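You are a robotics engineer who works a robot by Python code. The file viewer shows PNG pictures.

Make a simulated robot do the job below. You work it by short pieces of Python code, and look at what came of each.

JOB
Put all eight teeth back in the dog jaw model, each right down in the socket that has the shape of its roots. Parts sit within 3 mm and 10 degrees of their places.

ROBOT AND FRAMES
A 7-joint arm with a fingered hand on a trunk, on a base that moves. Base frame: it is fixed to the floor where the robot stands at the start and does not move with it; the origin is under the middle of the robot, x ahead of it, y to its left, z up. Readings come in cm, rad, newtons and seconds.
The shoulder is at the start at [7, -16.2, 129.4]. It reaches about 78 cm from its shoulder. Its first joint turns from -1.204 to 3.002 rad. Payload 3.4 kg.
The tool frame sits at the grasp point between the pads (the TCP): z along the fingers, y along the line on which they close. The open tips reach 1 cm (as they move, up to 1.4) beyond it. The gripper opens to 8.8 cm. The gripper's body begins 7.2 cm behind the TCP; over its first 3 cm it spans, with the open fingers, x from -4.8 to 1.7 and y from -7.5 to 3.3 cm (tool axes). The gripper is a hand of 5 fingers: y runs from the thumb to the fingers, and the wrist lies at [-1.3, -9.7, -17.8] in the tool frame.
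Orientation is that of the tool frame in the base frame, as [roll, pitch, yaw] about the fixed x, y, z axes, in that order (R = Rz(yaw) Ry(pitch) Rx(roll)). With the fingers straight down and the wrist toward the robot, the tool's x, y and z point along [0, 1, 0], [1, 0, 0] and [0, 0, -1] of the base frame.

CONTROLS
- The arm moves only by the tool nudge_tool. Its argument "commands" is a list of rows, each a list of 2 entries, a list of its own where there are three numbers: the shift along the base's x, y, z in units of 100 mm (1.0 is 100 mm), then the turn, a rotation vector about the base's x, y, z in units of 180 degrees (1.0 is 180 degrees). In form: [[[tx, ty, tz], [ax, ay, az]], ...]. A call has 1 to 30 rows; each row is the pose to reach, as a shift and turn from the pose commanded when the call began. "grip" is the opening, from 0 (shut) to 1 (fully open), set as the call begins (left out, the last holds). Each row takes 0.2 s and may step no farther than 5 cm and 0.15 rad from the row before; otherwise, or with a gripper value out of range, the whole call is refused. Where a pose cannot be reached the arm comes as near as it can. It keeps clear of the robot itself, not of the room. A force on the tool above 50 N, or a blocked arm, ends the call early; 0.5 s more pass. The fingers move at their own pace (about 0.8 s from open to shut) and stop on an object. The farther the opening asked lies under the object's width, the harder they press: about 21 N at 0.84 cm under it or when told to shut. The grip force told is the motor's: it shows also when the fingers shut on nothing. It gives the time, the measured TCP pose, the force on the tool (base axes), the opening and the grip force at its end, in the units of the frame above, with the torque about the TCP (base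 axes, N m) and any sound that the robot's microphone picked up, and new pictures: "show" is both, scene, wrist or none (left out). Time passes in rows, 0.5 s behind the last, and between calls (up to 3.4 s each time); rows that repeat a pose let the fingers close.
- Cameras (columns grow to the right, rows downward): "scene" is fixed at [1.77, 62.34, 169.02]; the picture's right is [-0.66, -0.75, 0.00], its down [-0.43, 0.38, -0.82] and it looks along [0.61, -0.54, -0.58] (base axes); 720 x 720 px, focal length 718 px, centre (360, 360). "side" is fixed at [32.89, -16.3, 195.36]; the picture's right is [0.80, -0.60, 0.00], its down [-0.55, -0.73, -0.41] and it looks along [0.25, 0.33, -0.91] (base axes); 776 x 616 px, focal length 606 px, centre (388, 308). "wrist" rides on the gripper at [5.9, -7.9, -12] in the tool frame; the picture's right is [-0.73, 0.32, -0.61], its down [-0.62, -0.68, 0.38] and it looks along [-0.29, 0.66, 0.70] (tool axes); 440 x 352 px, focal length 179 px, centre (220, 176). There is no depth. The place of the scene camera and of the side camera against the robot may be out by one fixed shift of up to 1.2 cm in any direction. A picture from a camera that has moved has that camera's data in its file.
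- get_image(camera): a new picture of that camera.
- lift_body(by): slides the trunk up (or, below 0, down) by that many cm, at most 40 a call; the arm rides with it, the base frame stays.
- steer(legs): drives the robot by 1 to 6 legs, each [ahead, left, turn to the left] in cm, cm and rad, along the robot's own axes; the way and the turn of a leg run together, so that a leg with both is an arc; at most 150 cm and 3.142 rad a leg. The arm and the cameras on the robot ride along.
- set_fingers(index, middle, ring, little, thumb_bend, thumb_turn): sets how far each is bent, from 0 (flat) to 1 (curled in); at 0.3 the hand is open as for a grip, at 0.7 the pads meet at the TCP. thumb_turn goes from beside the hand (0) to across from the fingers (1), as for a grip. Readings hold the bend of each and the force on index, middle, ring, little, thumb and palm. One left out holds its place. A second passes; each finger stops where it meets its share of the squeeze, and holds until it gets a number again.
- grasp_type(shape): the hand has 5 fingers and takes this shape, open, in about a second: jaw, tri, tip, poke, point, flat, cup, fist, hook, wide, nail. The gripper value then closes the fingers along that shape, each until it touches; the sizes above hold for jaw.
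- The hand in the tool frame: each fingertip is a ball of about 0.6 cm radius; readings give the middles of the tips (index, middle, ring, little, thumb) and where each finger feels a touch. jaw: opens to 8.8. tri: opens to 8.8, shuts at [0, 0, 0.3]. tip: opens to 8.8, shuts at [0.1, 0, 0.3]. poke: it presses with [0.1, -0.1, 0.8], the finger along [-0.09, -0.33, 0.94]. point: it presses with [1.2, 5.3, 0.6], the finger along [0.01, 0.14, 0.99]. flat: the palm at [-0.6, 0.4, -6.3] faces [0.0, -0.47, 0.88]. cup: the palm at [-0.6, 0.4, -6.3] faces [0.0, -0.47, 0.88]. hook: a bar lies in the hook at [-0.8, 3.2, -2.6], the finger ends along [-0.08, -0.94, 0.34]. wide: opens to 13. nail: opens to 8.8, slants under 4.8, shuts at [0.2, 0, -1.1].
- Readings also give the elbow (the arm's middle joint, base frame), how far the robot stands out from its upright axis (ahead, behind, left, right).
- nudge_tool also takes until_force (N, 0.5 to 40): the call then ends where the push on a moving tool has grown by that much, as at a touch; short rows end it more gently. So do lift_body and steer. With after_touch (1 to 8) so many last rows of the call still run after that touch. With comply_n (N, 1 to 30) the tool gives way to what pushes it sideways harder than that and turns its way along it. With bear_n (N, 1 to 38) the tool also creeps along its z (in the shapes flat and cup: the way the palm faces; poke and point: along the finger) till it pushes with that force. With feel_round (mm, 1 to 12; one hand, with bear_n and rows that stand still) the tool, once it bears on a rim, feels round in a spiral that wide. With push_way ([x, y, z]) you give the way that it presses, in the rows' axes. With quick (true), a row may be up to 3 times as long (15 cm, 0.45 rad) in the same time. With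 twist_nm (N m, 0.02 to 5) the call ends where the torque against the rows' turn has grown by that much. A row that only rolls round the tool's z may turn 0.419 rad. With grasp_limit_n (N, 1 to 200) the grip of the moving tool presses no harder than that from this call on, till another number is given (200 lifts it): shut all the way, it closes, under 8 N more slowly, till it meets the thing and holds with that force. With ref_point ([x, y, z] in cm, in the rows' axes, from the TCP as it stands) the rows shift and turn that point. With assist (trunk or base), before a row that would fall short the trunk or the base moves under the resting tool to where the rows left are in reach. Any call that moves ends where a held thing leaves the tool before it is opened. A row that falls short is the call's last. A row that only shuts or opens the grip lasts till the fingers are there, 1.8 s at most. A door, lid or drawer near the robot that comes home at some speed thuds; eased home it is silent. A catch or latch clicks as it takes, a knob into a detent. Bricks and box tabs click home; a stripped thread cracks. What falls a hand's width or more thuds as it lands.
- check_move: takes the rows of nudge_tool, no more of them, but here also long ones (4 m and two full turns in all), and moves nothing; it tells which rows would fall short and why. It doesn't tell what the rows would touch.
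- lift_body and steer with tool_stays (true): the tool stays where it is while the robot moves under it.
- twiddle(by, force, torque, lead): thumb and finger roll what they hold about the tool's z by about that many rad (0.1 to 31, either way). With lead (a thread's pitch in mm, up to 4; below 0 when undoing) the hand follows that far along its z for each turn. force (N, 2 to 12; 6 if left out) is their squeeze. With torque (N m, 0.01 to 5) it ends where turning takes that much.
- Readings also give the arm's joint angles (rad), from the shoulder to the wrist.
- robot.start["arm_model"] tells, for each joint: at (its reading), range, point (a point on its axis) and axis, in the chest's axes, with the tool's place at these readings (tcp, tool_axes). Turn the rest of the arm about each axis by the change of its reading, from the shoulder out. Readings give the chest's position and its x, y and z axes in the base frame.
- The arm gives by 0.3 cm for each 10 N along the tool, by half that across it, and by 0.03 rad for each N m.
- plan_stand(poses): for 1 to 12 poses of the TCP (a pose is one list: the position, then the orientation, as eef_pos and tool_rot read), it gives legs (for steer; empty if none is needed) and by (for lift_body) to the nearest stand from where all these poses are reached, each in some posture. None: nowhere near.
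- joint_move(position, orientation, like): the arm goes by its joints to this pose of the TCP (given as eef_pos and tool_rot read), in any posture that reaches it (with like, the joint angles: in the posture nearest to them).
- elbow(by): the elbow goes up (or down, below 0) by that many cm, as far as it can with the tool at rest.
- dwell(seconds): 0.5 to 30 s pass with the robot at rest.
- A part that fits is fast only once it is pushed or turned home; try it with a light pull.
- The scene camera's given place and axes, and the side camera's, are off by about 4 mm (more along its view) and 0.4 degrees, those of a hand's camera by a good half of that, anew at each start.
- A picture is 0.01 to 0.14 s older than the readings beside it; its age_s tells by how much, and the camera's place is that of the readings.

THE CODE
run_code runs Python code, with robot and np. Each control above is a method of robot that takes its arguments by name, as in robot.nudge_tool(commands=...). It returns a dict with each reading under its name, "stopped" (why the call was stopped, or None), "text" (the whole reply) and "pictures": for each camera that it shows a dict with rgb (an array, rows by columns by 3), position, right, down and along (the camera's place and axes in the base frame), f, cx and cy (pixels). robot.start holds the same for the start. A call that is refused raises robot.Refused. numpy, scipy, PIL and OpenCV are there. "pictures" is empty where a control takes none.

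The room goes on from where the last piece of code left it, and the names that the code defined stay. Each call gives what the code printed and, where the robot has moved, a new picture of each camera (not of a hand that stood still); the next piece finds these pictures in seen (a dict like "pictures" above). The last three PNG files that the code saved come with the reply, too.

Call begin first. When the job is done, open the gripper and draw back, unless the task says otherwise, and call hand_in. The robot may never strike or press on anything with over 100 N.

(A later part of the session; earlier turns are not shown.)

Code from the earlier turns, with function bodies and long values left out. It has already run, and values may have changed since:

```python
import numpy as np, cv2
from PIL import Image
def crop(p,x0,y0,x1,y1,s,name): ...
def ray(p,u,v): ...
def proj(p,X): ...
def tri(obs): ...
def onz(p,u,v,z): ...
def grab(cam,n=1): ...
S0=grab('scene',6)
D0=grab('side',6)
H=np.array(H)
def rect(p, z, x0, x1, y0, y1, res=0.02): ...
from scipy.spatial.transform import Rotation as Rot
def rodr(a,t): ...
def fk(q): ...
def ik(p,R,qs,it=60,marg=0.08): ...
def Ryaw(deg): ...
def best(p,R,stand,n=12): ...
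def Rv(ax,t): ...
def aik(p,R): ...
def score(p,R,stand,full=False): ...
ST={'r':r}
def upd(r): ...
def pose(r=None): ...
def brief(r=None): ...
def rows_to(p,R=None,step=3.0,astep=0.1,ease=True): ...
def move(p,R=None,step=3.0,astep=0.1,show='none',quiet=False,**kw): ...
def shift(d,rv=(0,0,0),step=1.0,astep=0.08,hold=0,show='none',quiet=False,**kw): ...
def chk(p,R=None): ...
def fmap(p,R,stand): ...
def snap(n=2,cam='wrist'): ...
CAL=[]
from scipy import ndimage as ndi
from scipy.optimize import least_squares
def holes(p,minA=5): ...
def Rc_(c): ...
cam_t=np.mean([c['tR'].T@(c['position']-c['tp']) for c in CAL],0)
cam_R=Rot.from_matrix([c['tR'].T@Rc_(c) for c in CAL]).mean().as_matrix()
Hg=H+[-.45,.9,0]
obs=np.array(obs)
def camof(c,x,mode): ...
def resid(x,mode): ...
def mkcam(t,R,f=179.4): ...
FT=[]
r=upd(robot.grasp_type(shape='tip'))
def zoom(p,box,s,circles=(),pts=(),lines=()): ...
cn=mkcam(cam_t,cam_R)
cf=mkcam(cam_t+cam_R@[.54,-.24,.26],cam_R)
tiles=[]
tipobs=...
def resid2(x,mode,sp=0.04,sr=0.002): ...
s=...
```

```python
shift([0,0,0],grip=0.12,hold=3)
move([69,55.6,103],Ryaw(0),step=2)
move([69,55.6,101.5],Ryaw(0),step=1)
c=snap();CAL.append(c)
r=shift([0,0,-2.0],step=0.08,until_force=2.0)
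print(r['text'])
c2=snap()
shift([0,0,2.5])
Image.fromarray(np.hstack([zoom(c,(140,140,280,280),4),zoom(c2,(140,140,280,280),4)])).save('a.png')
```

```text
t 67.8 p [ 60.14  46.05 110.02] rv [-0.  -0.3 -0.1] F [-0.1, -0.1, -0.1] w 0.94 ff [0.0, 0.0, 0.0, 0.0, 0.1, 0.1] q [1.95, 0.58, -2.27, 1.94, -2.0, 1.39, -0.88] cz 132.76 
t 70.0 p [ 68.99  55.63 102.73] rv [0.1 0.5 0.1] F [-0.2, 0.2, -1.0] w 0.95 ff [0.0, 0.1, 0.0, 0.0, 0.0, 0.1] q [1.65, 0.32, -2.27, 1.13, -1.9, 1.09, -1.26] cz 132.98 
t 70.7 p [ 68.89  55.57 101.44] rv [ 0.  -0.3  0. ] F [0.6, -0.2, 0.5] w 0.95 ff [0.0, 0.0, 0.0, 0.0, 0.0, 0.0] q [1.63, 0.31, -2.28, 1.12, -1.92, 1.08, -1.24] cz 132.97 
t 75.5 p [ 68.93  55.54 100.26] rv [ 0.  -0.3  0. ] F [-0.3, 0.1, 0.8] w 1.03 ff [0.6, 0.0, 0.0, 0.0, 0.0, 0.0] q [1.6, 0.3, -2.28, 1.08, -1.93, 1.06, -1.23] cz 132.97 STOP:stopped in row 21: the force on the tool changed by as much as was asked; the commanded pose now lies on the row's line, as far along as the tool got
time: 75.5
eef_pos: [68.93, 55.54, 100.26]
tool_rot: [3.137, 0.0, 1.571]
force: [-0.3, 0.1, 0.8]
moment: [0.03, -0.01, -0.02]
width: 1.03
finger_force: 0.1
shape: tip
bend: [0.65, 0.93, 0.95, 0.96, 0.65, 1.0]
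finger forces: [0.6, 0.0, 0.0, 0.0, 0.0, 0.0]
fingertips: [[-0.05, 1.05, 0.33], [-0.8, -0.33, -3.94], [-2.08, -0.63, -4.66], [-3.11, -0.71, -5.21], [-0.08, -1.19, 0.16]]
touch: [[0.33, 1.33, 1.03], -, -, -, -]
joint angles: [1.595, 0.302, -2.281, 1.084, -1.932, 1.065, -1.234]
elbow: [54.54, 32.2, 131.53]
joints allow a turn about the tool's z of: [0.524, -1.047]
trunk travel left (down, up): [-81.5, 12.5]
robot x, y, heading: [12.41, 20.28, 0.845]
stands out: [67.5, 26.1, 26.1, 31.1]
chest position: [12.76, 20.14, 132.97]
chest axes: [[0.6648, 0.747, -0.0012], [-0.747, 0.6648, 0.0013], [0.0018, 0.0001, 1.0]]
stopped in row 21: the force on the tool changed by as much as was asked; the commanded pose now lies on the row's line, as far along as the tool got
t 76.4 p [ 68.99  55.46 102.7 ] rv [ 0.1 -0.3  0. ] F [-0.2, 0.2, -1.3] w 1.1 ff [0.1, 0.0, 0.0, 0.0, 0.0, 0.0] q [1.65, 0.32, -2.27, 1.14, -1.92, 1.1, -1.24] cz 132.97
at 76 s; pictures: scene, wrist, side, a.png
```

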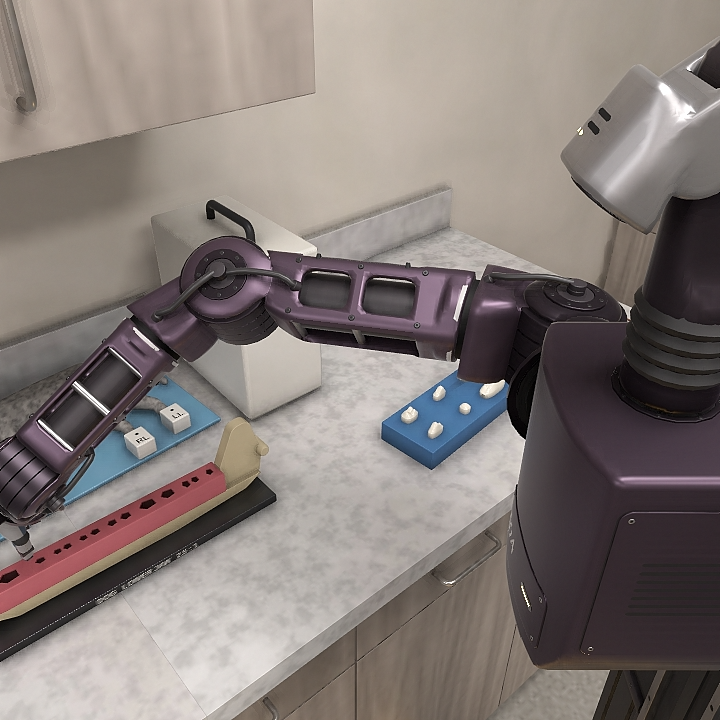

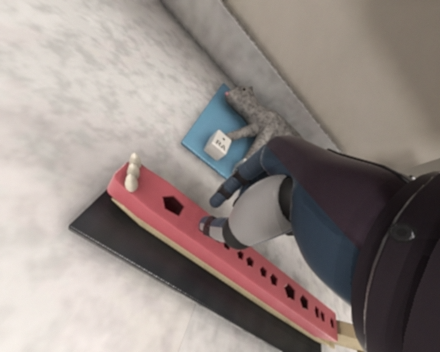

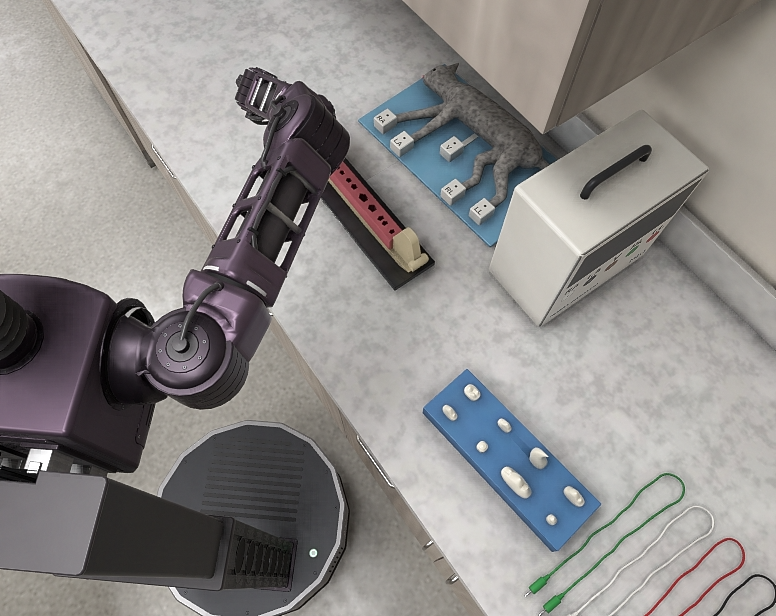

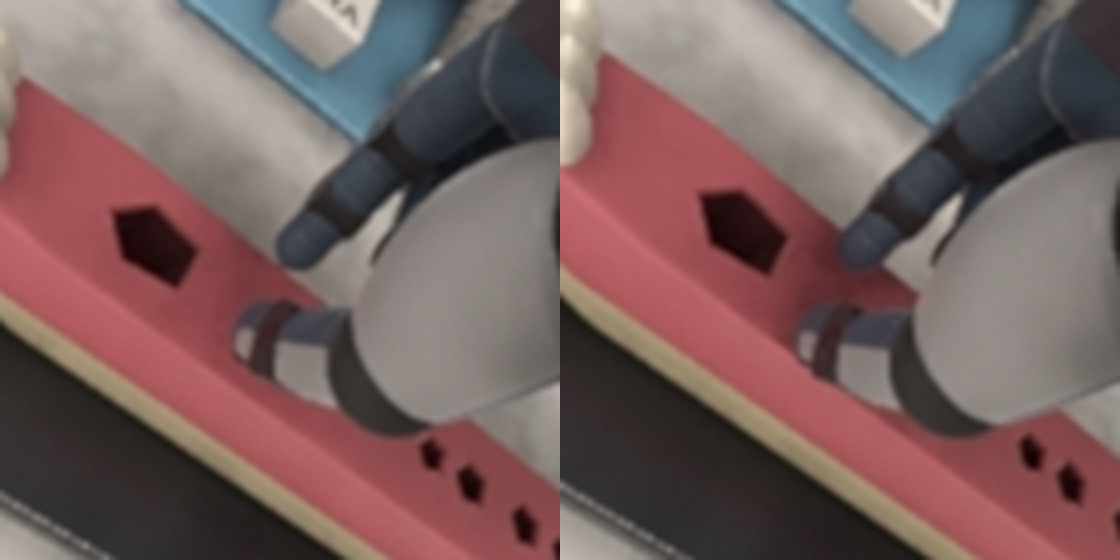

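```python
ZG=99.3
CAL.pop()
def resid3(x,mode): return np.r_[resid2(x,mode),(x[6:45].reshape(-1,3)[:,2]-ZG)/.05]
s=least_squares(resid3,s.x,args=('pic',),loss='soft_l1',f_scale=2)
print(s.cost,s.x[:6].round(4));HS=s.x[6:45].reshape(-1,3).copy();print(HS.round(2))
CT=cam_t+cam_R@s.x[:3];CR=cam_R@Rot.from_rotvec(s.x[3:6]).as_matrix();print(CT)
TC=mkcam(CT,CR)
def wcam(c):
    # best pose: mean of the picture's and the readings'
    tR=Rc_(c)@cam_R.T;tp=c['position']-tR@cam_t
    tR=Rot.from_matrix([tR,c['tR']]).mean().as_matrix();tp=(tp+c['tp'])/2
    d=mkcam(tp+tR@CT,tR@CR);d['rgb']=c['rgb'];d['tp']=tp;d['tR']=tR;return d
move([69,50,108],Ryaw(0))
move([69,36,112],Ryaw(0))
chk([69,5,112],Ryaw(0))
```

```text
18.076162306302926 [ 1.263e-01 -2.100e-03  2.989e-01  3.000e-04 -1.000e-04  0.000e+00]
[[69.01 57.86 99.28]
 [68.97 54.18 99.29]
 [68.93 52.11 99.3 ]
 [68.9  50.89 99.3 ]
 [68.87 48.85 99.3 ]
 [68.84 47.37 99.31]
 [68.8  45.14 99.3 ]
 [68.76 43.31 99.3 ]
 [68.71 40.27 99.28]
 [68.66 37.38 99.3 ]
 [68.6  34.63 99.29]
 [68.57 33.36 99.33]
 [68.55 31.09 99.29]]
[  5.70202094  -7.58445816 -11.80807622]
t 77.5 p [ 68.8   49.99 107.91] rv [ 0.3 -0.1  0.1] F [0.1, -0.5, -0.2] w 1.09 ff [0.0, 0.0, 0.0, 0.0, 0.0, 0.1] q [1.82, 0.55, -2.24, 1.49, -1.99, 1.22, -1.19] cz 132.55 
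t 79.6 p [ 69.1   36.   111.93] rv [-0.5  0.2 -0. ] F [0.1, 0.5, 1.1] w 1.09 ff [0.1, 0.0, 0.2, 0.0, 0.0, 0.1] q [2.08, 1.0, -2.35, 1.97, -2.11, 1.31, -1.23] cz 132.86 
would fall short: row 3, 4, 5, 6, 7 (row 3: joint 3, 6 at its end (1 is at the shoulder); short by 1.2 cm and 0.017 rad; another posture of the arm reaches the last pose; with assist the robot looks for a place from which the rows are in reach)
fingertips at the last pose, as now bent (base frame): [[70.1, 5.0, 111.8], [68.7, 4.3, 116.2], [68.4, 3.0, 116.9], [68.3, 2.0, 117.4], [67.8, 5.1, 112.0]]
at 80 s; pictures: scene, wrist, side
```

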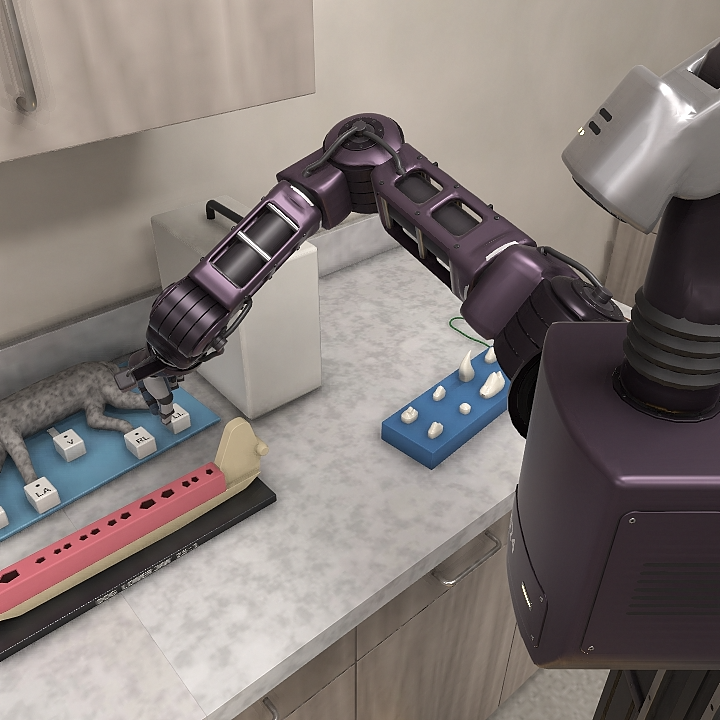

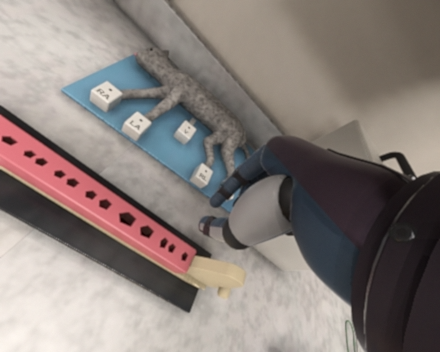

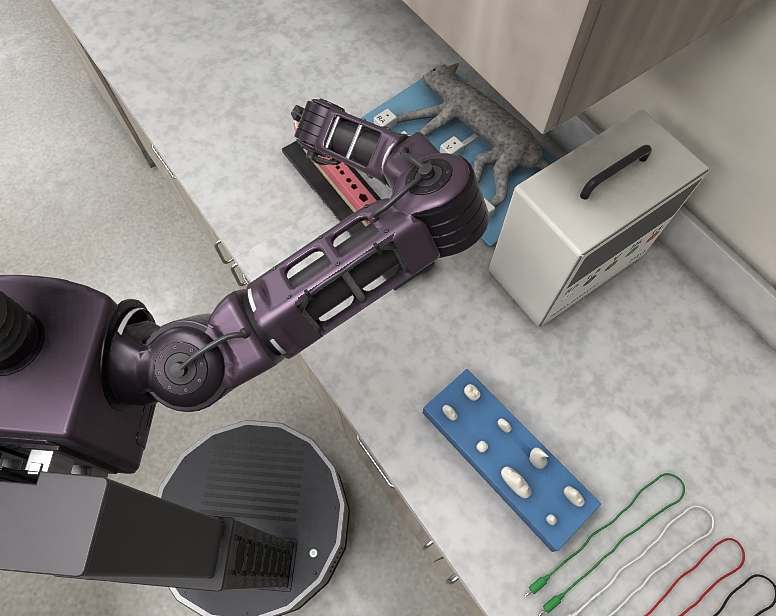

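```python
def drive(x,y,h=None,**kw):
    r=ST['r'];cx,cy=r['chest position'][:2];a=r['chest axes'][0];hd=np.arctan2(a[1],a[0])
    dx,dy=x-cx,y-cy
    legs=[[dx*np.cos(hd)+dy*np.sin(hd),-dx*np.sin(hd)+dy*np.cos(hd),0]]
    if h is not None: legs.append([0,0,h-hd])
    r=upd(robot.steer(legs=legs,**kw));brief();print('   base',r['chest position'],r['robot x, y, heading']);return r
move([69,42,112],Ryaw(0),grip=0.8)
drive(4,-38)
```

```text
t 80.7 p [ 69.06  42.02 112.07] rv [-0.2 -0.1 -0. ] F [0.6, -0.8, -0.3] w 6.84 ff [0.0, 0.1, 0.0, 0.0, 0.0, 0.0] q [1.99, 0.81, -2.28, 1.81, -2.04, 1.3, -1.2] cz 132.87 
t 84.4 p [ 60.73 -16.63 112.14] rv [-0.  -0.2 -0.4] F [0.3, 0.8, 0.7] w 6.84 ff [0.0, 0.1, 0.0, 0.0, 0.0, 0.1] q [2.0, 0.81, -2.28, 1.81, -2.04, 1.3, -1.2] cz 132.91 
   base [4.46, -38.36, 132.91] [4.09, -38.03, 0.835]
at 84 s; pictures: scene, wrist, side
```

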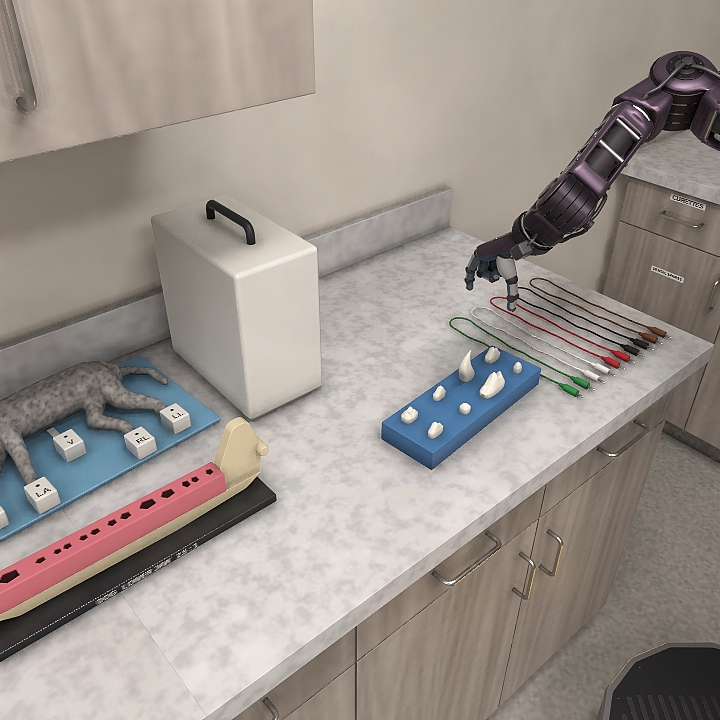

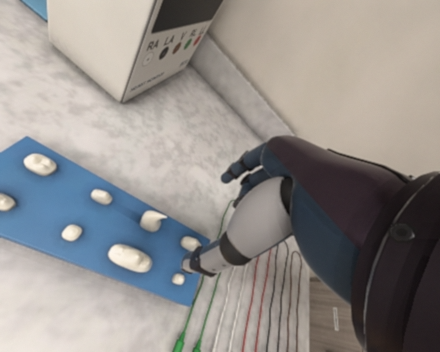

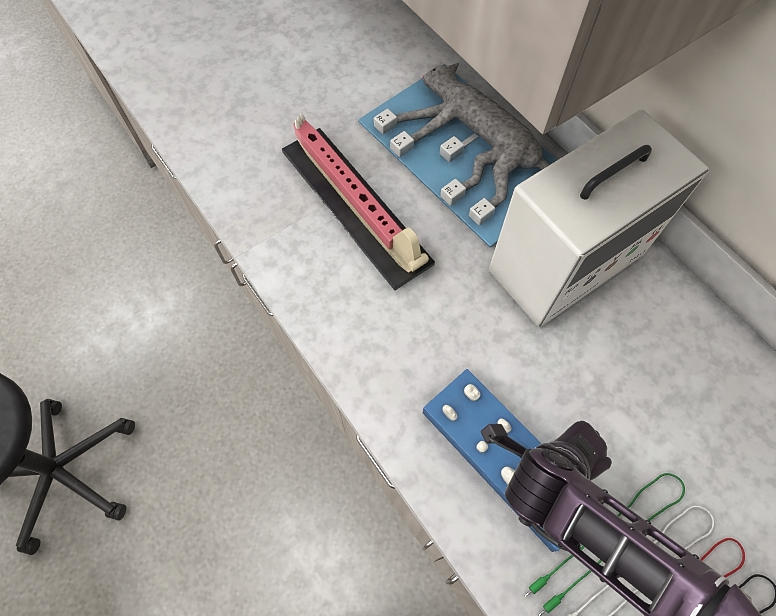

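```python
BL=[]
for p,y in [([59,-24,104],5),([65,-26,104],5),([59,-18,104],5),([65,-18,105],25),([58,-11,103],5),([64,-10,103],5),([57,-3,101],5),([63,-3,101],5),([60,-6,103],35)]:
    move(p,Ryaw(y),step=2);upd(robot.dwell(seconds=0.5))
    BL.append(snap(3))
im=np.vstack([np.hstack([c['rgb'] for c in BL[i*3:i*3+3]]) for i in range(3)])
Image.fromarray(im).save('a.png')
```

```text
t 86.7 p [ 59.16 -23.91 104.06] rv [0.1 0.  5.1] F [0.2, 0.0, -0.2] w 6.84 ff [0.1, 0.0, 0.0, 0.0, 0.0, 0.1] q [1.88, 1.04, -2.38, 2.03, -2.36, 1.22, -1.13] cz 132.44 
t 88.5 p [ 64.94 -25.88 104.14] rv [0.2 0.1 5.2] F [-0.1, 0.6, 0.0] w 6.84 ff [0.0, 0.0, 0.1, 0.0, 0.0, 0.1] q [1.89, 1.11, -2.38, 1.84, -2.32, 1.07, -1.33] cz 132.44 
t 90.6 p [ 58.9  -18.01 103.86] rv [-0.2  0.1  4.8] F [-0.5, 0.0, 0.6] w 6.84 ff [0.0, 0.0, 0.0, 0.0, 0.0, 0.0] q [1.8, 0.86, -2.27, 1.88, -2.26, 1.23, -1.11] cz 132.44 
t 92.5 p [ 65.1  -17.93 104.9 ] rv [-0.1 -0.3 24.7] F [0.8, -0.4, -0.1] w 6.84 ff [0.0, 0.0, 0.0, 0.1, 0.0, 0.1] q [1.84, 0.95, -2.31, 1.68, -2.24, 0.85, -1.62] cz 132.44 
t 94.5 p [ 58.   -11.02 103.02] rv [-0.1  0.1  5.3] F [-0.2, -0.1, 0.2] w 6.84 ff [0.1, 0.0, 0.1, 0.0, 0.1, 0.0] q [1.7, 0.65, -2.19, 1.67, -2.19, 1.23, -1.12] cz 132.39 
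t 96.3 p [ 64.01 -10.13 102.91] rv [-0.1 -0.   4.9] F [-0.3, -0.6, -0.6] w 6.84 ff [0.0, 0.0, 0.0, 0.0, 0.1, 0.0] q [1.67, 0.63, -2.17, 1.4, -2.12, 1.1, -1.33] cz 132.34 
t 98.5 p [ 56.98  -2.93 100.92] rv [-0.2  0.1  4.8] F [0.1, 0.0, -0.7] w 6.84 ff [0.0, 0.0, 0.1, 0.0, 0.0, 0.0] q [1.59, 0.39, -2.12, 1.31, -2.1, 1.2, -1.2] cz 132.28 
t 100.1 p [ 62.93  -2.93 101.2 ] rv [ 0.2 -0.2  5.5] F [-0.7, -0.4, 0.2] w 6.84 ff [0.0, 0.0, 0.1, 0.0, 0.0, 0.0] q [1.55, 0.39, -2.1, 1.07, -2.05, 1.07, -1.42] cz 132.28 
t 102.2 p [ 59.94  -5.97 102.94] rv [-0.1 -0.3 35. ] F [0.2, 0.1, -0.9] w 6.84 ff [0.0, 0.0, 0.1, 0.0, 0.0, 0.0] q [1.67, 0.65, -2.15, 1.49, -2.2, 0.84, -1.66] cz 132.35
at 103 s; pictures: scene, wrist, side, a.png
```

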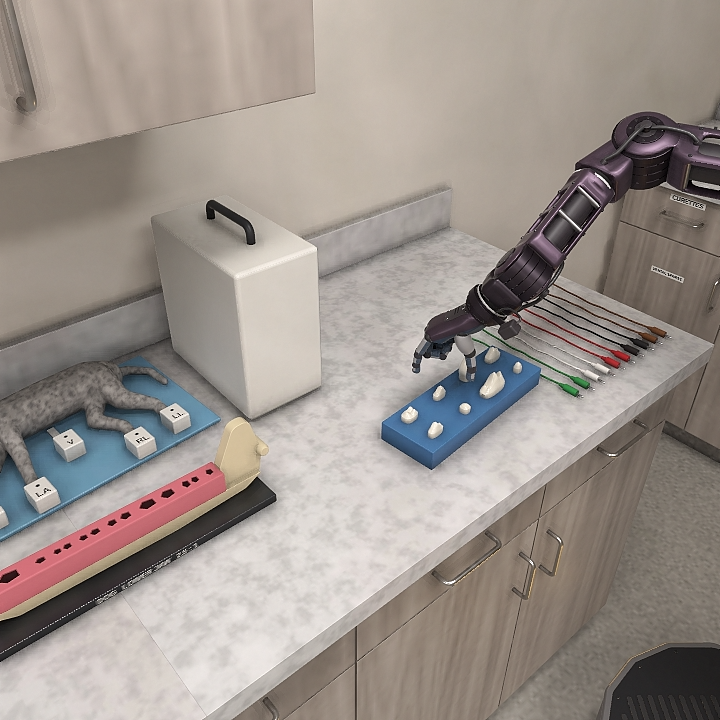

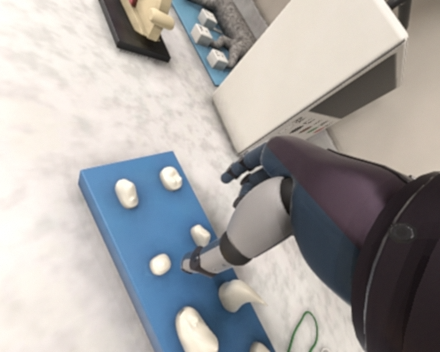

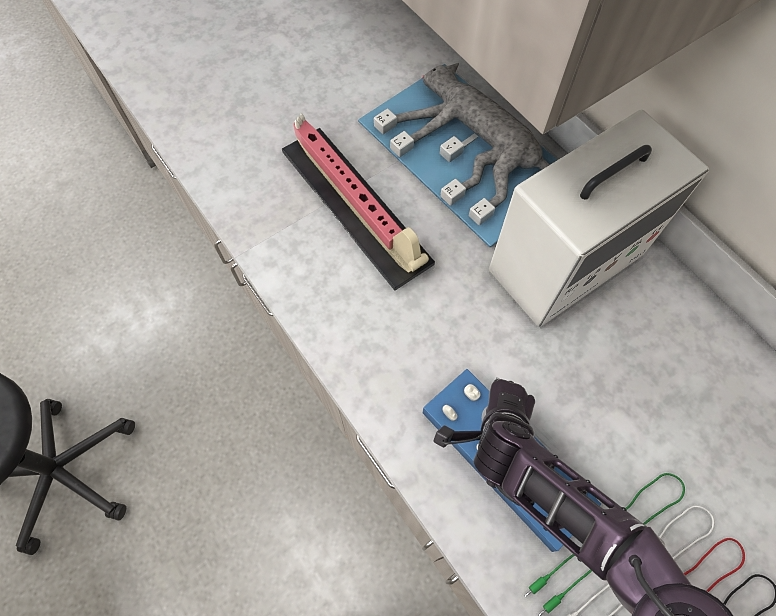

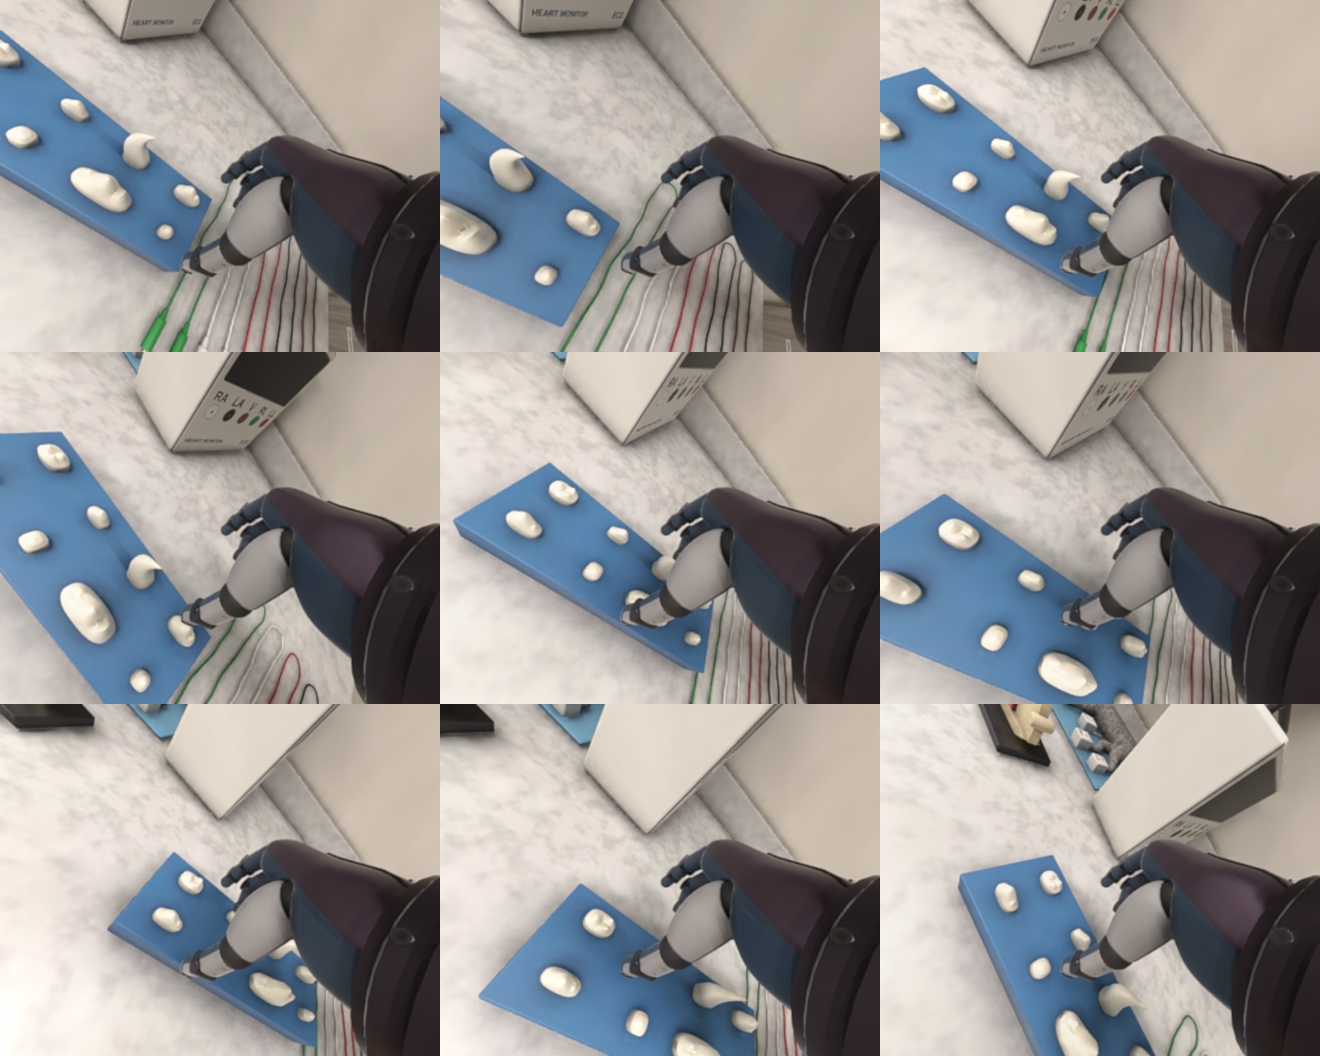

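```python
def blueness(p):
    im=p['f32'] if 'f32' in p else p['rgb'].astype(np.float32)
    return im[...,2]-im[...,0]
def blk_corners(b,dz=0):
    cx,cy,z,yw,L,Wd=b;Rb=rodr([0,0,1],yw)
    return np.array([[cx,cy,z+dz]+Rb@[sx*Wd/2,sy*L/2,0] for sx,sy in((1,1),(-1,1),(-1,-1),(1,-1))])
def edge_obs(cam,bl,b,rad=5):
    C=blk_corners(b);cen=C.mean(0);out=[]
    for e in range(4):
        A,B=C[e],C[(e+1)%4];n3=(A+B)/2-cen
        vis=n3@(cam['position']-A)>0  # side face visible -> silhouette is the bottom edge
        if vis: continue
        for t in np.linspace(.05,.95,25):
            X=A+(B-A)*t
            if (X-cam['position'])@cam['along']<3:continue
            uv=proj(cam,X);d=proj(cam,X+(B-A)*.01)-uv;d/=np.linalg.norm(d);n=np.array([-d[1],d[0]])
            if n@(proj(cam,X+n3*.01)-uv)<0:n=-n
            ss=np.arange(-rad,rad+.01,.25);P_=uv+ss[:,None]*n
            if P_.min()<2 or P_[:,0].max()>bl.shape[1]-2 or P_[:,1].max()>bl.shape[0]-2:continue
            v=ndi.map_coordinates(bl,[P_[:,1]-.5,P_[:,0]-.5],order=1)
            if v[:4].min()<55 or v[-4:].max()>5 or v[-4:].min()<-30:continue
            lum=ndi.map_coordinates(cam['rgb'][...,1].astype(float),[P_[-1:,1]-.5,P_[-1:,0]-.5],order=1)[0]
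            if lum<120:continue
            m=(v[:4].mean()+v[-4:].mean())/2;k=np.argmax(v<m);s_=ss[k-1]+.25*(v[k-1]-m)/(v[k-1]-v[k])
            out.append((e,*(uv+s_*n)))
    return np.array(out).reshape(-1,3)
def edge_res(cam,b,eo):
    C=blk_corners(b);r=[]
    for e,u,v in eo:
        o,d=ray(cam,u,v);A,B=C[int(e)],C[(int(e)+1)%4];n=np.cross(A-o,B-o);n/=np.linalg.norm(n);r.append(d@n*cam['f'])
    return np.array(r)
def pert(cam,x):
    R=Rot.from_rotvec(x[3:6]).as_matrix();d=dict(cam);d['position']=cam['position']+x[:3]
    for k in('right','down','along'):d[k]=R@cam[k]
    return d
BC=[wcam(c) for c in BL]
b=np.array([60.1,-12.4,95.4,np.radians(5),29.9,10.25])
for rad in (12,6,4):
    EO=[edge_obs(cam,blueness(c),b,rad) for cam,c in zip(BC,BL)]
    def f(x):
        dx=x[6:].reshape(-1,6)
        return np.r_[np.concatenate([edge_res(pert(cam,dx[i]),x[:6],EO[i])/.5 for i,cam in enumerate(BC)]),dx[:,:3].ravel()/.04,dx[:,3:].ravel()/.0015]
    s=least_squares(f,np.r_[b,np.zeros(54)],loss='soft_l1');b=s.x[:6]
    print(b.round(3),np.degrees(b[3]),[len(e) for e in EO],s.cost)
print(s.x[6:].reshape(-1,6).round(3))
BC=[pert(cam,s.x[6+6*i:12+6*i]) for i,cam in enumerate(BC)]
print(blk_corners(b).round(2))
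```

```text
[ 5.9873e+01 -1.2098e+01  9.5557e+01  8.3000e-02  2.9909e+01  1.0321e+01] 4.751389726575575 [27, 38, 23, 44, 45, 43, 12, 36, 26] 9.586714941762663
[ 5.9862e+01 -1.2093e+01  9.5570e+01  8.3000e-02  2.9887e+01  1.0302e+01] 4.732694601390212 [24, 46, 31, 48, 53, 46, 19, 45, 32] 11.578575634053525
[ 5.9861e+01 -1.2095e+01  9.5566e+01  8.3000e-02  2.9888e+01  1.0303e+01] 4.728990057827136 [30, 47, 34, 53, 57, 47, 19, 41, 33] 11.297141262342237
[[-0.009 -0.013 -0.002 -0.001  0.     0.   ]
 [-0.023 -0.034  0.002 -0.001  0.001 -0.   ]
 [ 0.024  0.027 -0.028  0.001 -0.     0.   ]
 [-0.017  0.007  0.013  0.     0.    -0.   ]
 [-0.013  0.043 -0.005  0.002  0.     0.   ]
 [ 0.007  0.009  0.038 -0.    -0.     0.   ]
 [ 0.043  0.015  0.006  0.001 -0.001  0.001]
 [-0.012 -0.033 -0.022 -0.     0.001  0.   ]
 [ 0.013 -0.02   0.    -0.    -0.001 -0.   ]]
[[ 63.76   3.22  95.57]
 [ 53.49   2.37  95.57]
 [ 55.96 -27.41  95.57]
 [ 66.23 -26.56  95.57]]
at 103 s; pictures: none, as the robot has not moved
```

```python
FIX={}
for nm,c in(('scene',S0),('side',D0)):
    hh=holes(c,3);cam0=dict(c)
    x=np.array([-.1,.8,-.4,0,0,0.])
    for it in range(3):
        cam=pert(cam0,x);eo=edge_obs(cam,blueness(c),b,6 if it==0 else 3)
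        pr=proj(cam,HS);m=[]
        for u,v,a in hh:
            d=np.linalg.norm(pr-[u,v],axis=1)
            if d.min()<4.5:m.append((d.argmin(),u,v))
        m=np.array(m)
        def f(x):
            cam=pert(cam0,x)
            return np.r_[edge_res(cam,b,eo)/.7,(proj(cam,HS[m[:,0].astype(int)])-m[:,1:]).ravel()/.4,x[:3]/1,x[3:]/.007]
        s=least_squares(f,x,loss='soft_l1');x=s.x
    print(nm,x.round(4),len(eo),len(m),s.cost);FIX[nm]=x
    print((proj(pert(cam0,x),HS[m[:,0].astype(int)])-m[:,1:]).round(1).tolist())
SC=pert(S0,FIX['scene']);DC=pert(D0,FIX['side'])
RB=rodr([0,0,1],b[3]);OB=np.array([b[0],b[1],b[2]])
guess={'M2':(61.4,-0.6),'P3':(56.2,-1.1),'P2':(62.1,-8.2),'M3':(56.9,-8.7),'C':(62.7,-15.6),'M1':(57.5,-16.1),'P4':(63.3,-23.2),'P1':(58.1,-23.6)}
views=[(cam,blueness(c)) for cam,c in zip(BC,BL)]+[(SC,blueness(S0)),(DC,blueness(D0))]
HULL={}
gx=np.arange(-2,2.01,.05);gy=np.arange(-3,3.01,.05);gz=np.arange(0.05,6,.1)
G=np.stack(np.meshgrid(gx,gy,gz,indexing='ij'),-1)
tiles=[]
for k,(x,y) in guess.items():
    o=np.array([x,y,b[2]]);X=o+G@RB.T;mx=np.full(G.shape[:3],-100.)
    for cam,bl in views:
        uv=proj(cam,X);v=ndi.map_coordinates(bl,[uv[...,1]-.5,uv[...,0]-.5],order=1,cval=-100)
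        mx=np.maximum(mx,v)
    occ=mx<35
    lab,n=ndi.label(occ);occ=lab==lab[40,60,3];HULL[k]=(o,occ)
    print(k)
    for iz in (1,3,5,7,9,12,15,20,25,30,40):
        if occ[...,iz].any():
            P_=G[...,iz,:][occ[...,iz]];c=(P_.min(0)+P_.max(0))/2
            print('   z %.2f'%gz[iz],'centre',(o+RB@c)[:2].round(2),'blk',(RB.T@(o+RB@c-OB))[:2].round(2),'size',(np.ptp(P_,axis=0)[:2]+.05).round(2))
    hm=(occ*gz).max(2)
    tiles.append(cv2.resize((np.clip(hm/3,0,1)*255*(hm>0)).astype(np.uint8)[::-1,::-1],None,fx=3,fy=3,interpolation=0))
Image.fromarray(np.vstack([np.hstack(tiles[0::2]),np.hstack(tiles[1::2])])).save('a.png')
```

```text
scene [ 0.1797  1.0427 -0.6218 -0.0035  0.0034 -0.0032] 37 12 1.7028512182056543
[[-0.2, 0.1], [-0.3, -0.0], [0.1, 0.1], [-0.0, 0.0], [-0.0, 0.1], [0.0, -0.0], [0.0, -0.0], [-0.1, -0.0], [0.0, -0.0], [0.1, -0.0], [0.1, -0.1], [0.1, 0.0]]
side [-4.700e-02  8.627e-01 -5.973e-01  2.400e-03 -7.000e-04 -2.600e-03] 57 13 2.1197950484275836
[[0.1, 0.1], [0.1, 0.1], [0.1, 0.1], [0.1, 0.0], [0.0, -0.0], [0.1, -0.0], [0.0, 0.0], [-0.1, 0.0], [-0.1, -0.1], [-0.2, -0.1], [-0.1, -0.0], [-0.3, -0.3], [-0.1, -0.1]]
M2
   z 0.15 centre [61.66 -0.65] blk [ 2.73 11.25] size [2.35 2.9 ]
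   z 0.35 centre [61.61 -0.66] blk [ 2.68 11.25] size [2.35 3.  ]
   z 0.55 centre [61.56 -0.66] blk [ 2.63 11.25] size [2.35 3.  ]
   z 0.75 centre [61.48 -0.69] blk [ 2.56 11.23] size [2.3  3.05]
   z 0.95 centre [61.43 -0.7 ] blk [ 2.51 11.23] size [2.3  2.95]
   z 1.25 centre [61.33 -0.68] blk [ 2.41 11.25] size [2.2 2.5]
   z 1.55 centre [61.21 -0.69] blk [ 2.28 11.25] size [2.15 2.  ]
   z 2.05 centre [61.03 -0.66] blk [ 2.11 11.3 ] size [1.7 1.1]
   z 2.55 centre [60.92 -0.61] blk [ 2.01 11.35] size [0.9 0.2]
P3
   z 0.15 centre [56.47 -1.08] blk [-2.47 11.26] size [1.7  2.95]
   z 0.35 centre [56.42 -1.08] blk [-2.52 11.26] size [1.7  2.95]
   z 0.55 centre [56.4  -1.08] blk [-2.54 11.26] size [1.65 3.05]
   z 0.75 centre [56.37 -1.09] blk [-2.57 11.26] size [1.6  3.05]
   z 0.95 centre [56.35 -1.11] blk [-2.59 11.23] size [1.55 3.  ]
   z 1.25 centre [56.32 -1.04] blk [-2.62 11.31] size [1.5  2.65]
   z 1.55 centre [56.26 -0.97] blk [-2.67 11.38] size [1.4 2.3]
   z 2.05 centre [56.15 -0.8 ] blk [-2.77 11.56] size [1.3  1.65]
   z 2.55 centre [55.96 -0.64] blk [-2.94 11.73] size [0.95 1.  ]
   z 3.05 centre [55.67 -0.44] blk [-3.22 11.96] size [0.4  0.25]
P2
   z 0.15 centre [62.32 -8.11] blk [2.78 3.77] size [1.7 2.5]
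   z 0.35 centre [62.27 -8.11] blk [2.73 3.77] size [1.7 2.6]
   z 0.55 centre [62.19 -8.12] blk [2.65 3.77] size [1.75 2.6 ]
   z 0.75 centre [62.12 -8.12] blk [2.58 3.77] size [1.7 2.6]
   z 0.95 centre [62.07 -8.15] blk [2.53 3.75] size [1.7  2.55]
   z 1.25 centre [61.98 -8.21] blk [2.43 3.7 ] size [1.7  2.35]
   z 1.55 centre [61.9  -8.22] blk [2.35 3.7 ] size [1.65 1.95]
   z 2.05 centre [61.74 -8.08] blk [2.2  3.85] size [1.55 1.15]
   z 2.55 centre [61.43 -8.  ] blk [1.9  3.95] size [0.75 0.35]
M3
   z 0.15 centre [57.07 -8.59] blk [-2.5   3.73] size [1.8  1.65]
   z 0.35 centre [57.04 -8.56] blk [-2.52  3.75] size [1.85 1.8 ]
   z 0.55 centre [57.01 -8.57] blk [-2.55  3.75] size [1.8 1.8]
   z 0.75 centre [56.99 -8.57] blk [-2.57  3.75] size [1.75 1.8 ]
   z 0.95 centre [56.97 -8.59] blk [-2.6   3.73] size [1.7  1.75]
   z 1.25 centre [56.86 -8.53] blk [-2.7  3.8] size [1.5 1.3]
   z 1.55 centre [56.76 -8.49] blk [-2.8   3.85] size [1.3 0.8]
C
   z 0.15 centre [ 63.07 -15.52] blk [ 2.92 -3.68] size [2.8  3.05]
   z 0.35 centre [ 63.02 -15.5 ] blk [ 2.87 -3.65] size [2.8 3.1]
   z 0.55 centre [ 62.97 -15.5 ] blk [ 2.82 -3.65] size [2.8 3.1]
   z 0.75 centre [ 62.92 -15.48] blk [ 2.77 -3.63] size [2.8  3.15]
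   z 0.95 centre [ 62.86 -15.46] blk [ 2.72 -3.6 ] size [2.8 3.2]
   z 1.25 centre [ 62.78 -15.39] blk [ 2.64 -3.53] size [2.75 3.15]
   z 1.55 centre [ 62.73 -15.3 ] blk [ 2.59 -3.43] size [2.75 3.05]
   z 2.05 centre [ 62.64 -15.18] blk [ 2.52 -3.3 ] size [2.7 2.8]
   z 2.55 centre [ 62.58 -15.06] blk [ 2.47 -3.18] size [2.5  2.55]
   z 3.05 centre [ 62.53 -15.09] blk [ 2.42 -3.2 ] size [2.3 2.5]
   z 4.05 centre [ 62.52 -15.26] blk [ 2.39 -3.38] size [1.75 2.15]
M1
   z 0.15 centre [ 57.75 -16.1 ] blk [-2.43 -3.82] size [2.65 5.7 ]
   z 0.35 centre [ 57.7  -16.06] blk [-2.48 -3.77] size [2.65 5.8 ]
   z 0.55 centre [ 57.7  -16.03] blk [-2.48 -3.75] size [2.65 5.85]
   z 0.75 centre [ 57.67 -16.04] blk [-2.51 -3.75] size [2.6  5.85]
   z 0.95 centre [ 57.65 -16.04] blk [-2.53 -3.75] size [2.55 5.85]
   z 1.25 centre [ 57.6  -16.04] blk [-2.58 -3.75] size [2.45 5.65]
   z 1.55 centre [ 57.57 -16.04] blk [-2.61 -3.75] size [2.4  5.45]
   z 2.05 centre [ 57.49 -16.  ] blk [-2.68 -3.7 ] size [2.25 5.05]
   z 2.55 centre [ 57.44 -15.93] blk [-2.73 -3.62] size [2.05 4.7 ]
   z 3.05 centre [ 57.35 -15.79] blk [-2.81 -3.47] size [1.9 4.1]
   z 4.05 centre [ 56.95 -15.27] blk [-3.16 -2.92] size [1.1 2.4]
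P4
   z 0.15 centre [ 63.62 -23.15] blk [  2.84 -11.33] size [2.2 3.7]
   z 0.35 centre [ 63.57 -23.1 ] blk [  2.79 -11.28] size [2.2 3.7]
   z 0.55 centre [ 63.47 -23.11] blk [  2.69 -11.28] size [2.2 3.7]
   z 0.75 centre [ 63.41 -23.07] blk [  2.64 -11.23] size [2.2 3.7]
   z 0.95 centre [ 63.36 -23.07] blk [  2.59 -11.23] size [2.2 3.7]
   z 1.25 centre [ 63.29 -23.03] blk [  2.51 -11.18] size [2.15 3.7 ]
   z 1.55 centre [ 63.18 -22.96] blk [  2.41 -11.1 ] size [2.15 3.55]
   z 2.05 centre [ 63.04 -22.84] blk [  2.29 -10.98] size [2.1 3.3]
   z 2.55 centre [ 62.93 -22.7 ] blk [  2.19 -10.83] size [2.  3.1]
   z 3.05 centre [ 62.75 -22.62] blk [  2.01 -10.73] size [1.95 2.9 ]
   z 4.05 centre [ 62.33 -22.38] blk [  1.61 -10.45] size [1.95 2.45]
P1
   z 0.15 centre [ 58.3  -23.58] blk [ -2.5  -11.32] size [1.45 1.65]
   z 0.35 centre [ 58.25 -23.54] blk [ -2.55 -11.27] size [1.45 1.65]
   z 0.55 centre [ 58.25 -23.54] blk [ -2.55 -11.27] size [1.45 1.65]
   z 0.75 centre [ 58.24 -23.49] blk [ -2.55 -11.22] size [1.45 1.65]
   z 0.95 centre [ 58.22 -23.49] blk [ -2.58 -11.22] size [1.4  1.65]
   z 1.25 centre [ 58.16 -23.44] blk [ -2.63 -11.17] size [1.3  1.65]
   z 1.55 centre [ 58.11 -23.37] blk [ -2.68 -11.1 ] size [1.2 1.5]
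   z 2.05 centre [ 57.93 -23.04] blk [ -2.83 -10.75] size [0.8 0.9]
   z 2.55 centre [ 57.7 -22.7] blk [ -3.03 -10.4 ] size [0.4 0.3]
at 103 s; pictures: a.png
```

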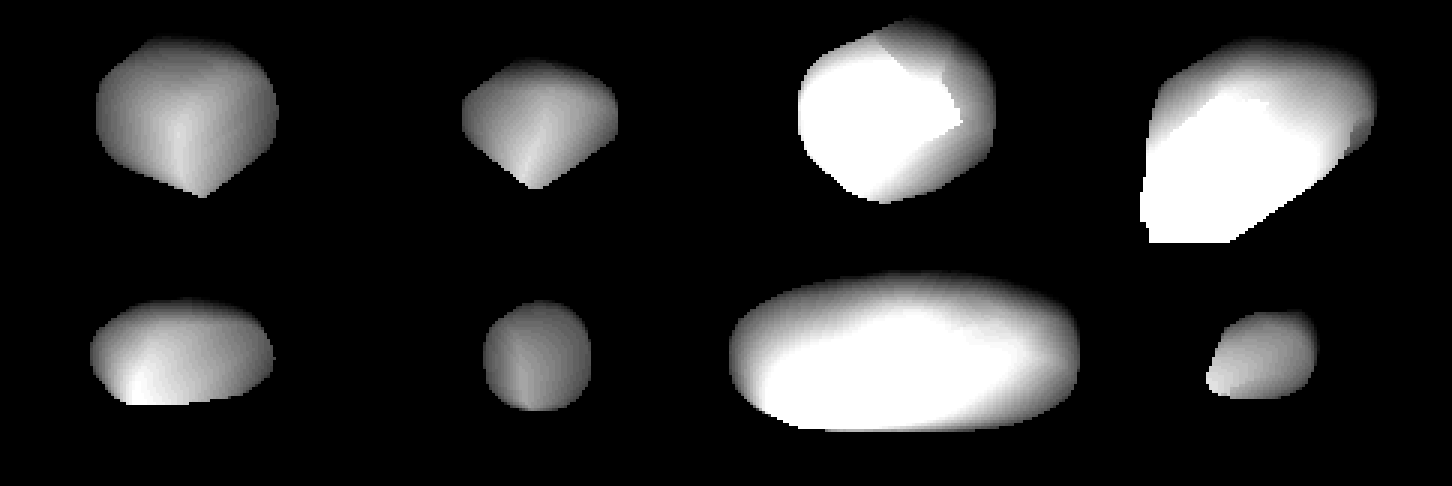

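```python
TB={'M2':(2.55,11.25),'P3':(-2.55,11.25),'P2':(2.55,3.75),'M3':(-2.55,3.75),'C':(2.55,-3.75),'M1':(-2.55,-3.75),'P4':(2.55,-11.25),'P1':(-2.55,-11.25)}
TP={k:OB+RB@[v[0],v[1],0] for k,v in TB.items()}
YB=np.degrees(b[3]);YJ=-0.98
def fine(p,R,tol=0.06,n=3,quiet=True):
    for i in range(n):
        move(p,R,step=1.0,quiet=True);upd(robot.dwell(seconds=.5))
        pp,RR=pose()
        if np.linalg.norm(pp-p)<tol*1.7 and Rot.from_matrix(RR@R.T).magnitude()<0.008:break
    if not quiet:brief()
def up(p,s):return np.array(p)+[0,0,s]
def wz(c,s=4,box=(150,150,270,280),**kw):return zoom(c,box,s,**kw)
def sz(X,s=8,h=32,n=3,cam='scene'):
    c=grab(cam,n);u,v=proj(SC if cam=='scene' else DC,X).astype(int);u=max(u,h);v=max(v,h);return zoom(c,(u-h,v-h,u+h,v+h),s)
def save(name,*ims):
    hh=max(i.shape[0] for i in ims)
    Image.fromarray(np.hstack([np.pad(i,((0,hh-i.shape[0]),(0,4),(0,0))) for i in ims])).save(name)
move(up(TP['P3'],8),Ryaw(YB),step=2)
upd(robot.grasp_type(shape='tri'))
shift([0,0,0],grip=0.36,hold=3)
move(up(TP['P3'],3.5),Ryaw(YB),step=1.5)
fine(up(TP['P3'],1.7),Ryaw(YB),quiet=False)
c=snap();print(c['tips'])
save('a.png',wz(c),sz(TP['P3']+[0,0,2]))
```

```text
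t 104.4 p [ 56.36  -1.1  103.58] rv [-0.1  0.2  4.9] F [0.5, -0.8, -0.4] w 6.84 ff [0.1, 0.1, 0.0, 0.1, 0.1, 0.0] q [1.61, 0.36, -2.06, 1.27, -2.06, 1.25, -1.26] cz 132.35 
t 107.3 p [ 56.36  -1.14 103.53] rv [-0.2  0.1  5. ] F [-0.3, 0.0, -0.1] w 3.19 ff [0.0, 0.0, 0.1, 0.0, 0.0, 0.0] q [1.61, 0.36, -2.06, 1.27, -2.06, 1.25, -1.26] cz 132.35 
t 108.5 p [56.39 -1.13 99.18] rv [0.2 0.1 4.6] F [0.1, -0.1, 0.5] w 3.19 ff [0.0, 0.1, 0.0, 0.0, 0.1, 0.1] q [1.52, 0.32, -2.08, 1.19, -2.12, 1.19, -1.22] cz 132.35 
t 110.7 p [56.44 -1.1  97.34] rv [0.2 0.1 5. ] F [0.4, 0.0, -0.4] w 3.19 ff [0.1, 0.1, 0.0, 0.0, 0.1, 0.0] q [1.48, 0.3, -2.09, 1.14, -2.13, 1.15, -1.23] cz 132.35 
[[ 0.74  2.12  0.27]
 [-0.64  2.26  0.31]
 [-2.07 -0.59 -4.6 ]
 [-3.11 -0.71 -5.21]
 [-0.05 -2.2   0.18]]
at 111 s; pictures: scene, wrist, side, a.png
```

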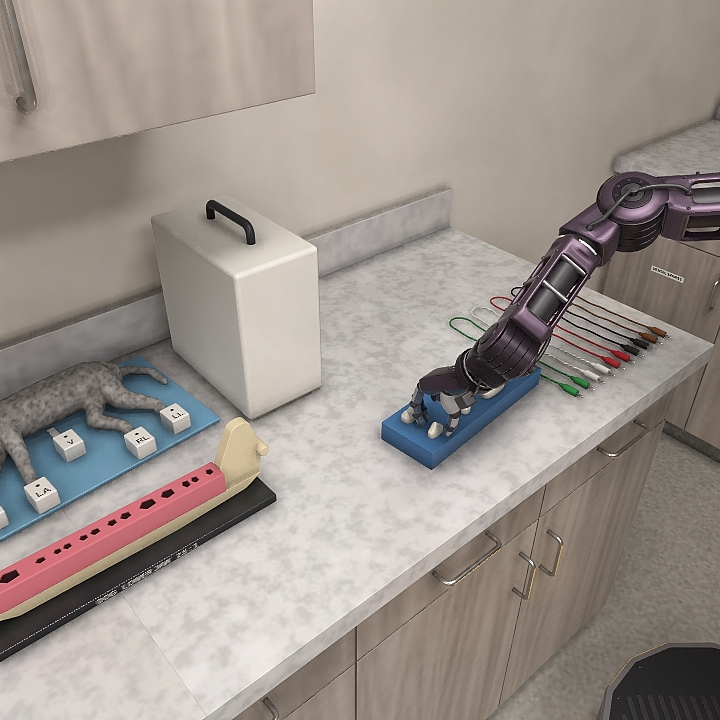

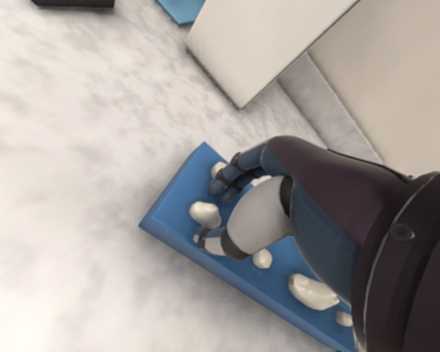

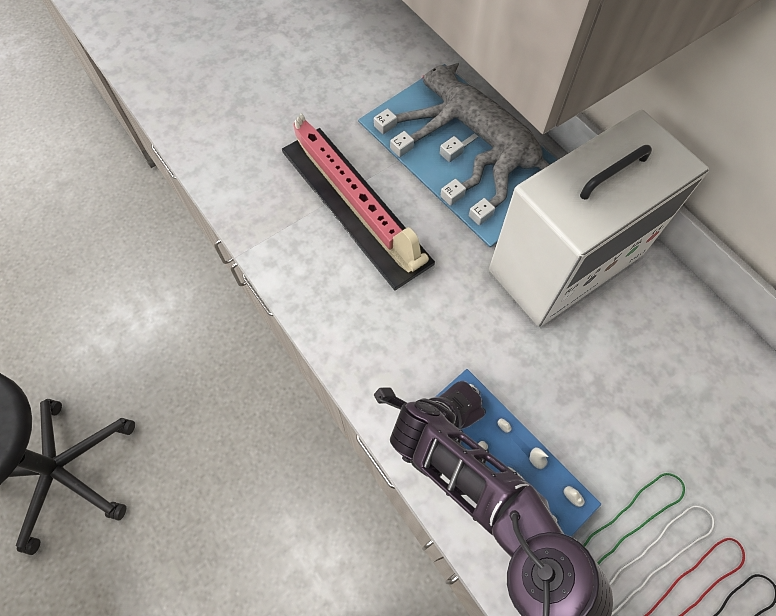

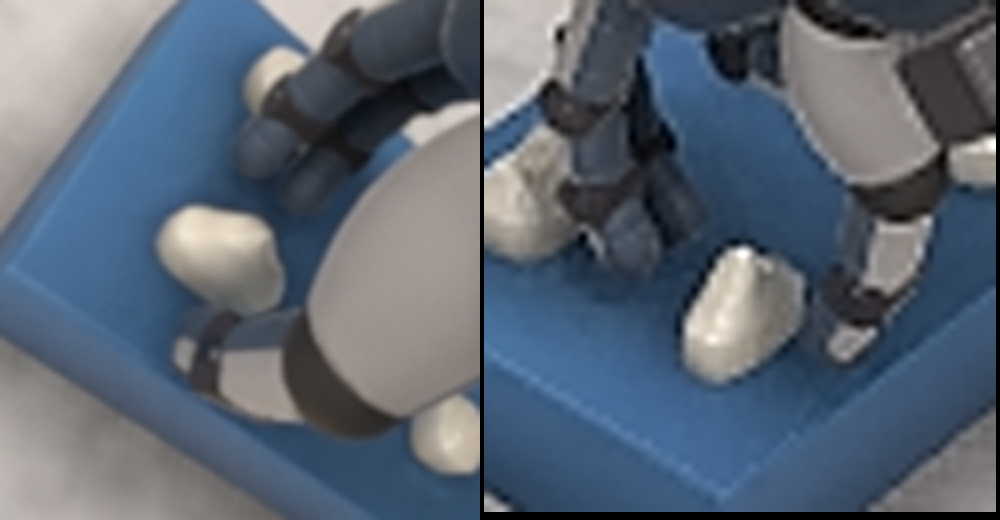

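```python
r=shift([0,0,-1.2],step=0.06,until_force=2.0);print(r.get('touch'),r['fingertips'])
shift([0,0,0.15],hold=1)
c0=snap()
r=shift([0,0,0],grip=0.0,grasp_limit_n=6,hold=10);print(r['text'])
c=snap()
save('a.png',wz(c0),wz(c),sz(TP['P3']+[0,0,2]))
```

```text
t 114.2 p [56.4  -1.   96.54] rv [0.1 0.1 5. ] F [-0.4, 0.5, 0.6] w 3.2 ff [0.0, 0.2, 0.1, 0.0, 0.0, 0.0] q [1.46, 0.29, -2.09, 1.12, -2.14, 1.14, -1.22] cz 132.35 STOP:stopped in row 15: the force on the tool changed by as much as was asked; the commanded pose now lies on the row's line, as far along as the tool got
None [[0.74, 2.12, 0.27], [-0.8, 2.15, 0.34], [-2.07, -0.59, -4.6], [-3.11, -0.71, -5.21], [-0.05, -2.2, 0.18]]
t 114.8 p [56.38 -1.07 96.78] rv [0.2 0.1 5. ] F [0.0, 0.3, 0.0] w 3.19 ff [0.0, 0.0, 0.1, 0.0, 0.0, 0.0] q [1.46, 0.3, -2.09, 1.13, -2.14, 1.14, -1.22] cz 132.35 
t 118.0 p [56.39 -1.06 96.81] rv [0.2 0.1 5. ] F [1.0, -0.5, 0.1] w 0.87 ff [2.4, 3.3, 0.0, 0.0, 5.4, 0.0] q [1.46, 0.3, -2.09, 1.13, -2.14, 1.14, -1.22] cz 132.35 
time: 118.0
eef_pos: [56.39, -1.06, 96.81]
tool_rot: [-3.14, -0.004, 1.658]
force: [1.0, -0.5, 0.1]
mean force: [0.2, -0.09, 0.27]
moment: [0.03, -0.04, -0.04]
width: 0.87
finger_force: 5.9
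shape: tri
bend: [0.67, 0.68, 1.0, 1.0, 0.65, 1.0]
finger forces: [2.4, 3.3, 0.0, 0.0, 5.4, 0.0]
fingertips: [[0.72, 1.0, 0.35], [-0.7, 0.75, 0.37], [-2.13, -0.46, -5.44], [-3.17, -0.51, -5.89], [0.16, -1.22, 0.17]]
touch: [[0.68, 0.53, 0.3], [-0.65, 0.35, 0.41], -, -, [0.06, -0.67, 0.26]]
joint angles: [1.464, 0.297, -2.093, 1.129, -2.138, 1.143, -1.223]
elbow: [45.68, -25.85, 127.69]
joints allow a turn about the tool's z of: [0.698, -1.047]
trunk travel left (down, up): [-81.0, 13.0]
robot x, y, heading: [4.09, -38.04, 0.835]
stands out: [66.1, 26.1, 26.1, 30.7]
chest position: [4.42, -38.16, 132.35]
chest axes: [[0.6686, 0.7436, -0.0013], [-0.7436, 0.6686, 0.0012], [0.0018, 0.0001, 1.0]]
at 118 s; pictures: scene, wrist, side, a.png
```

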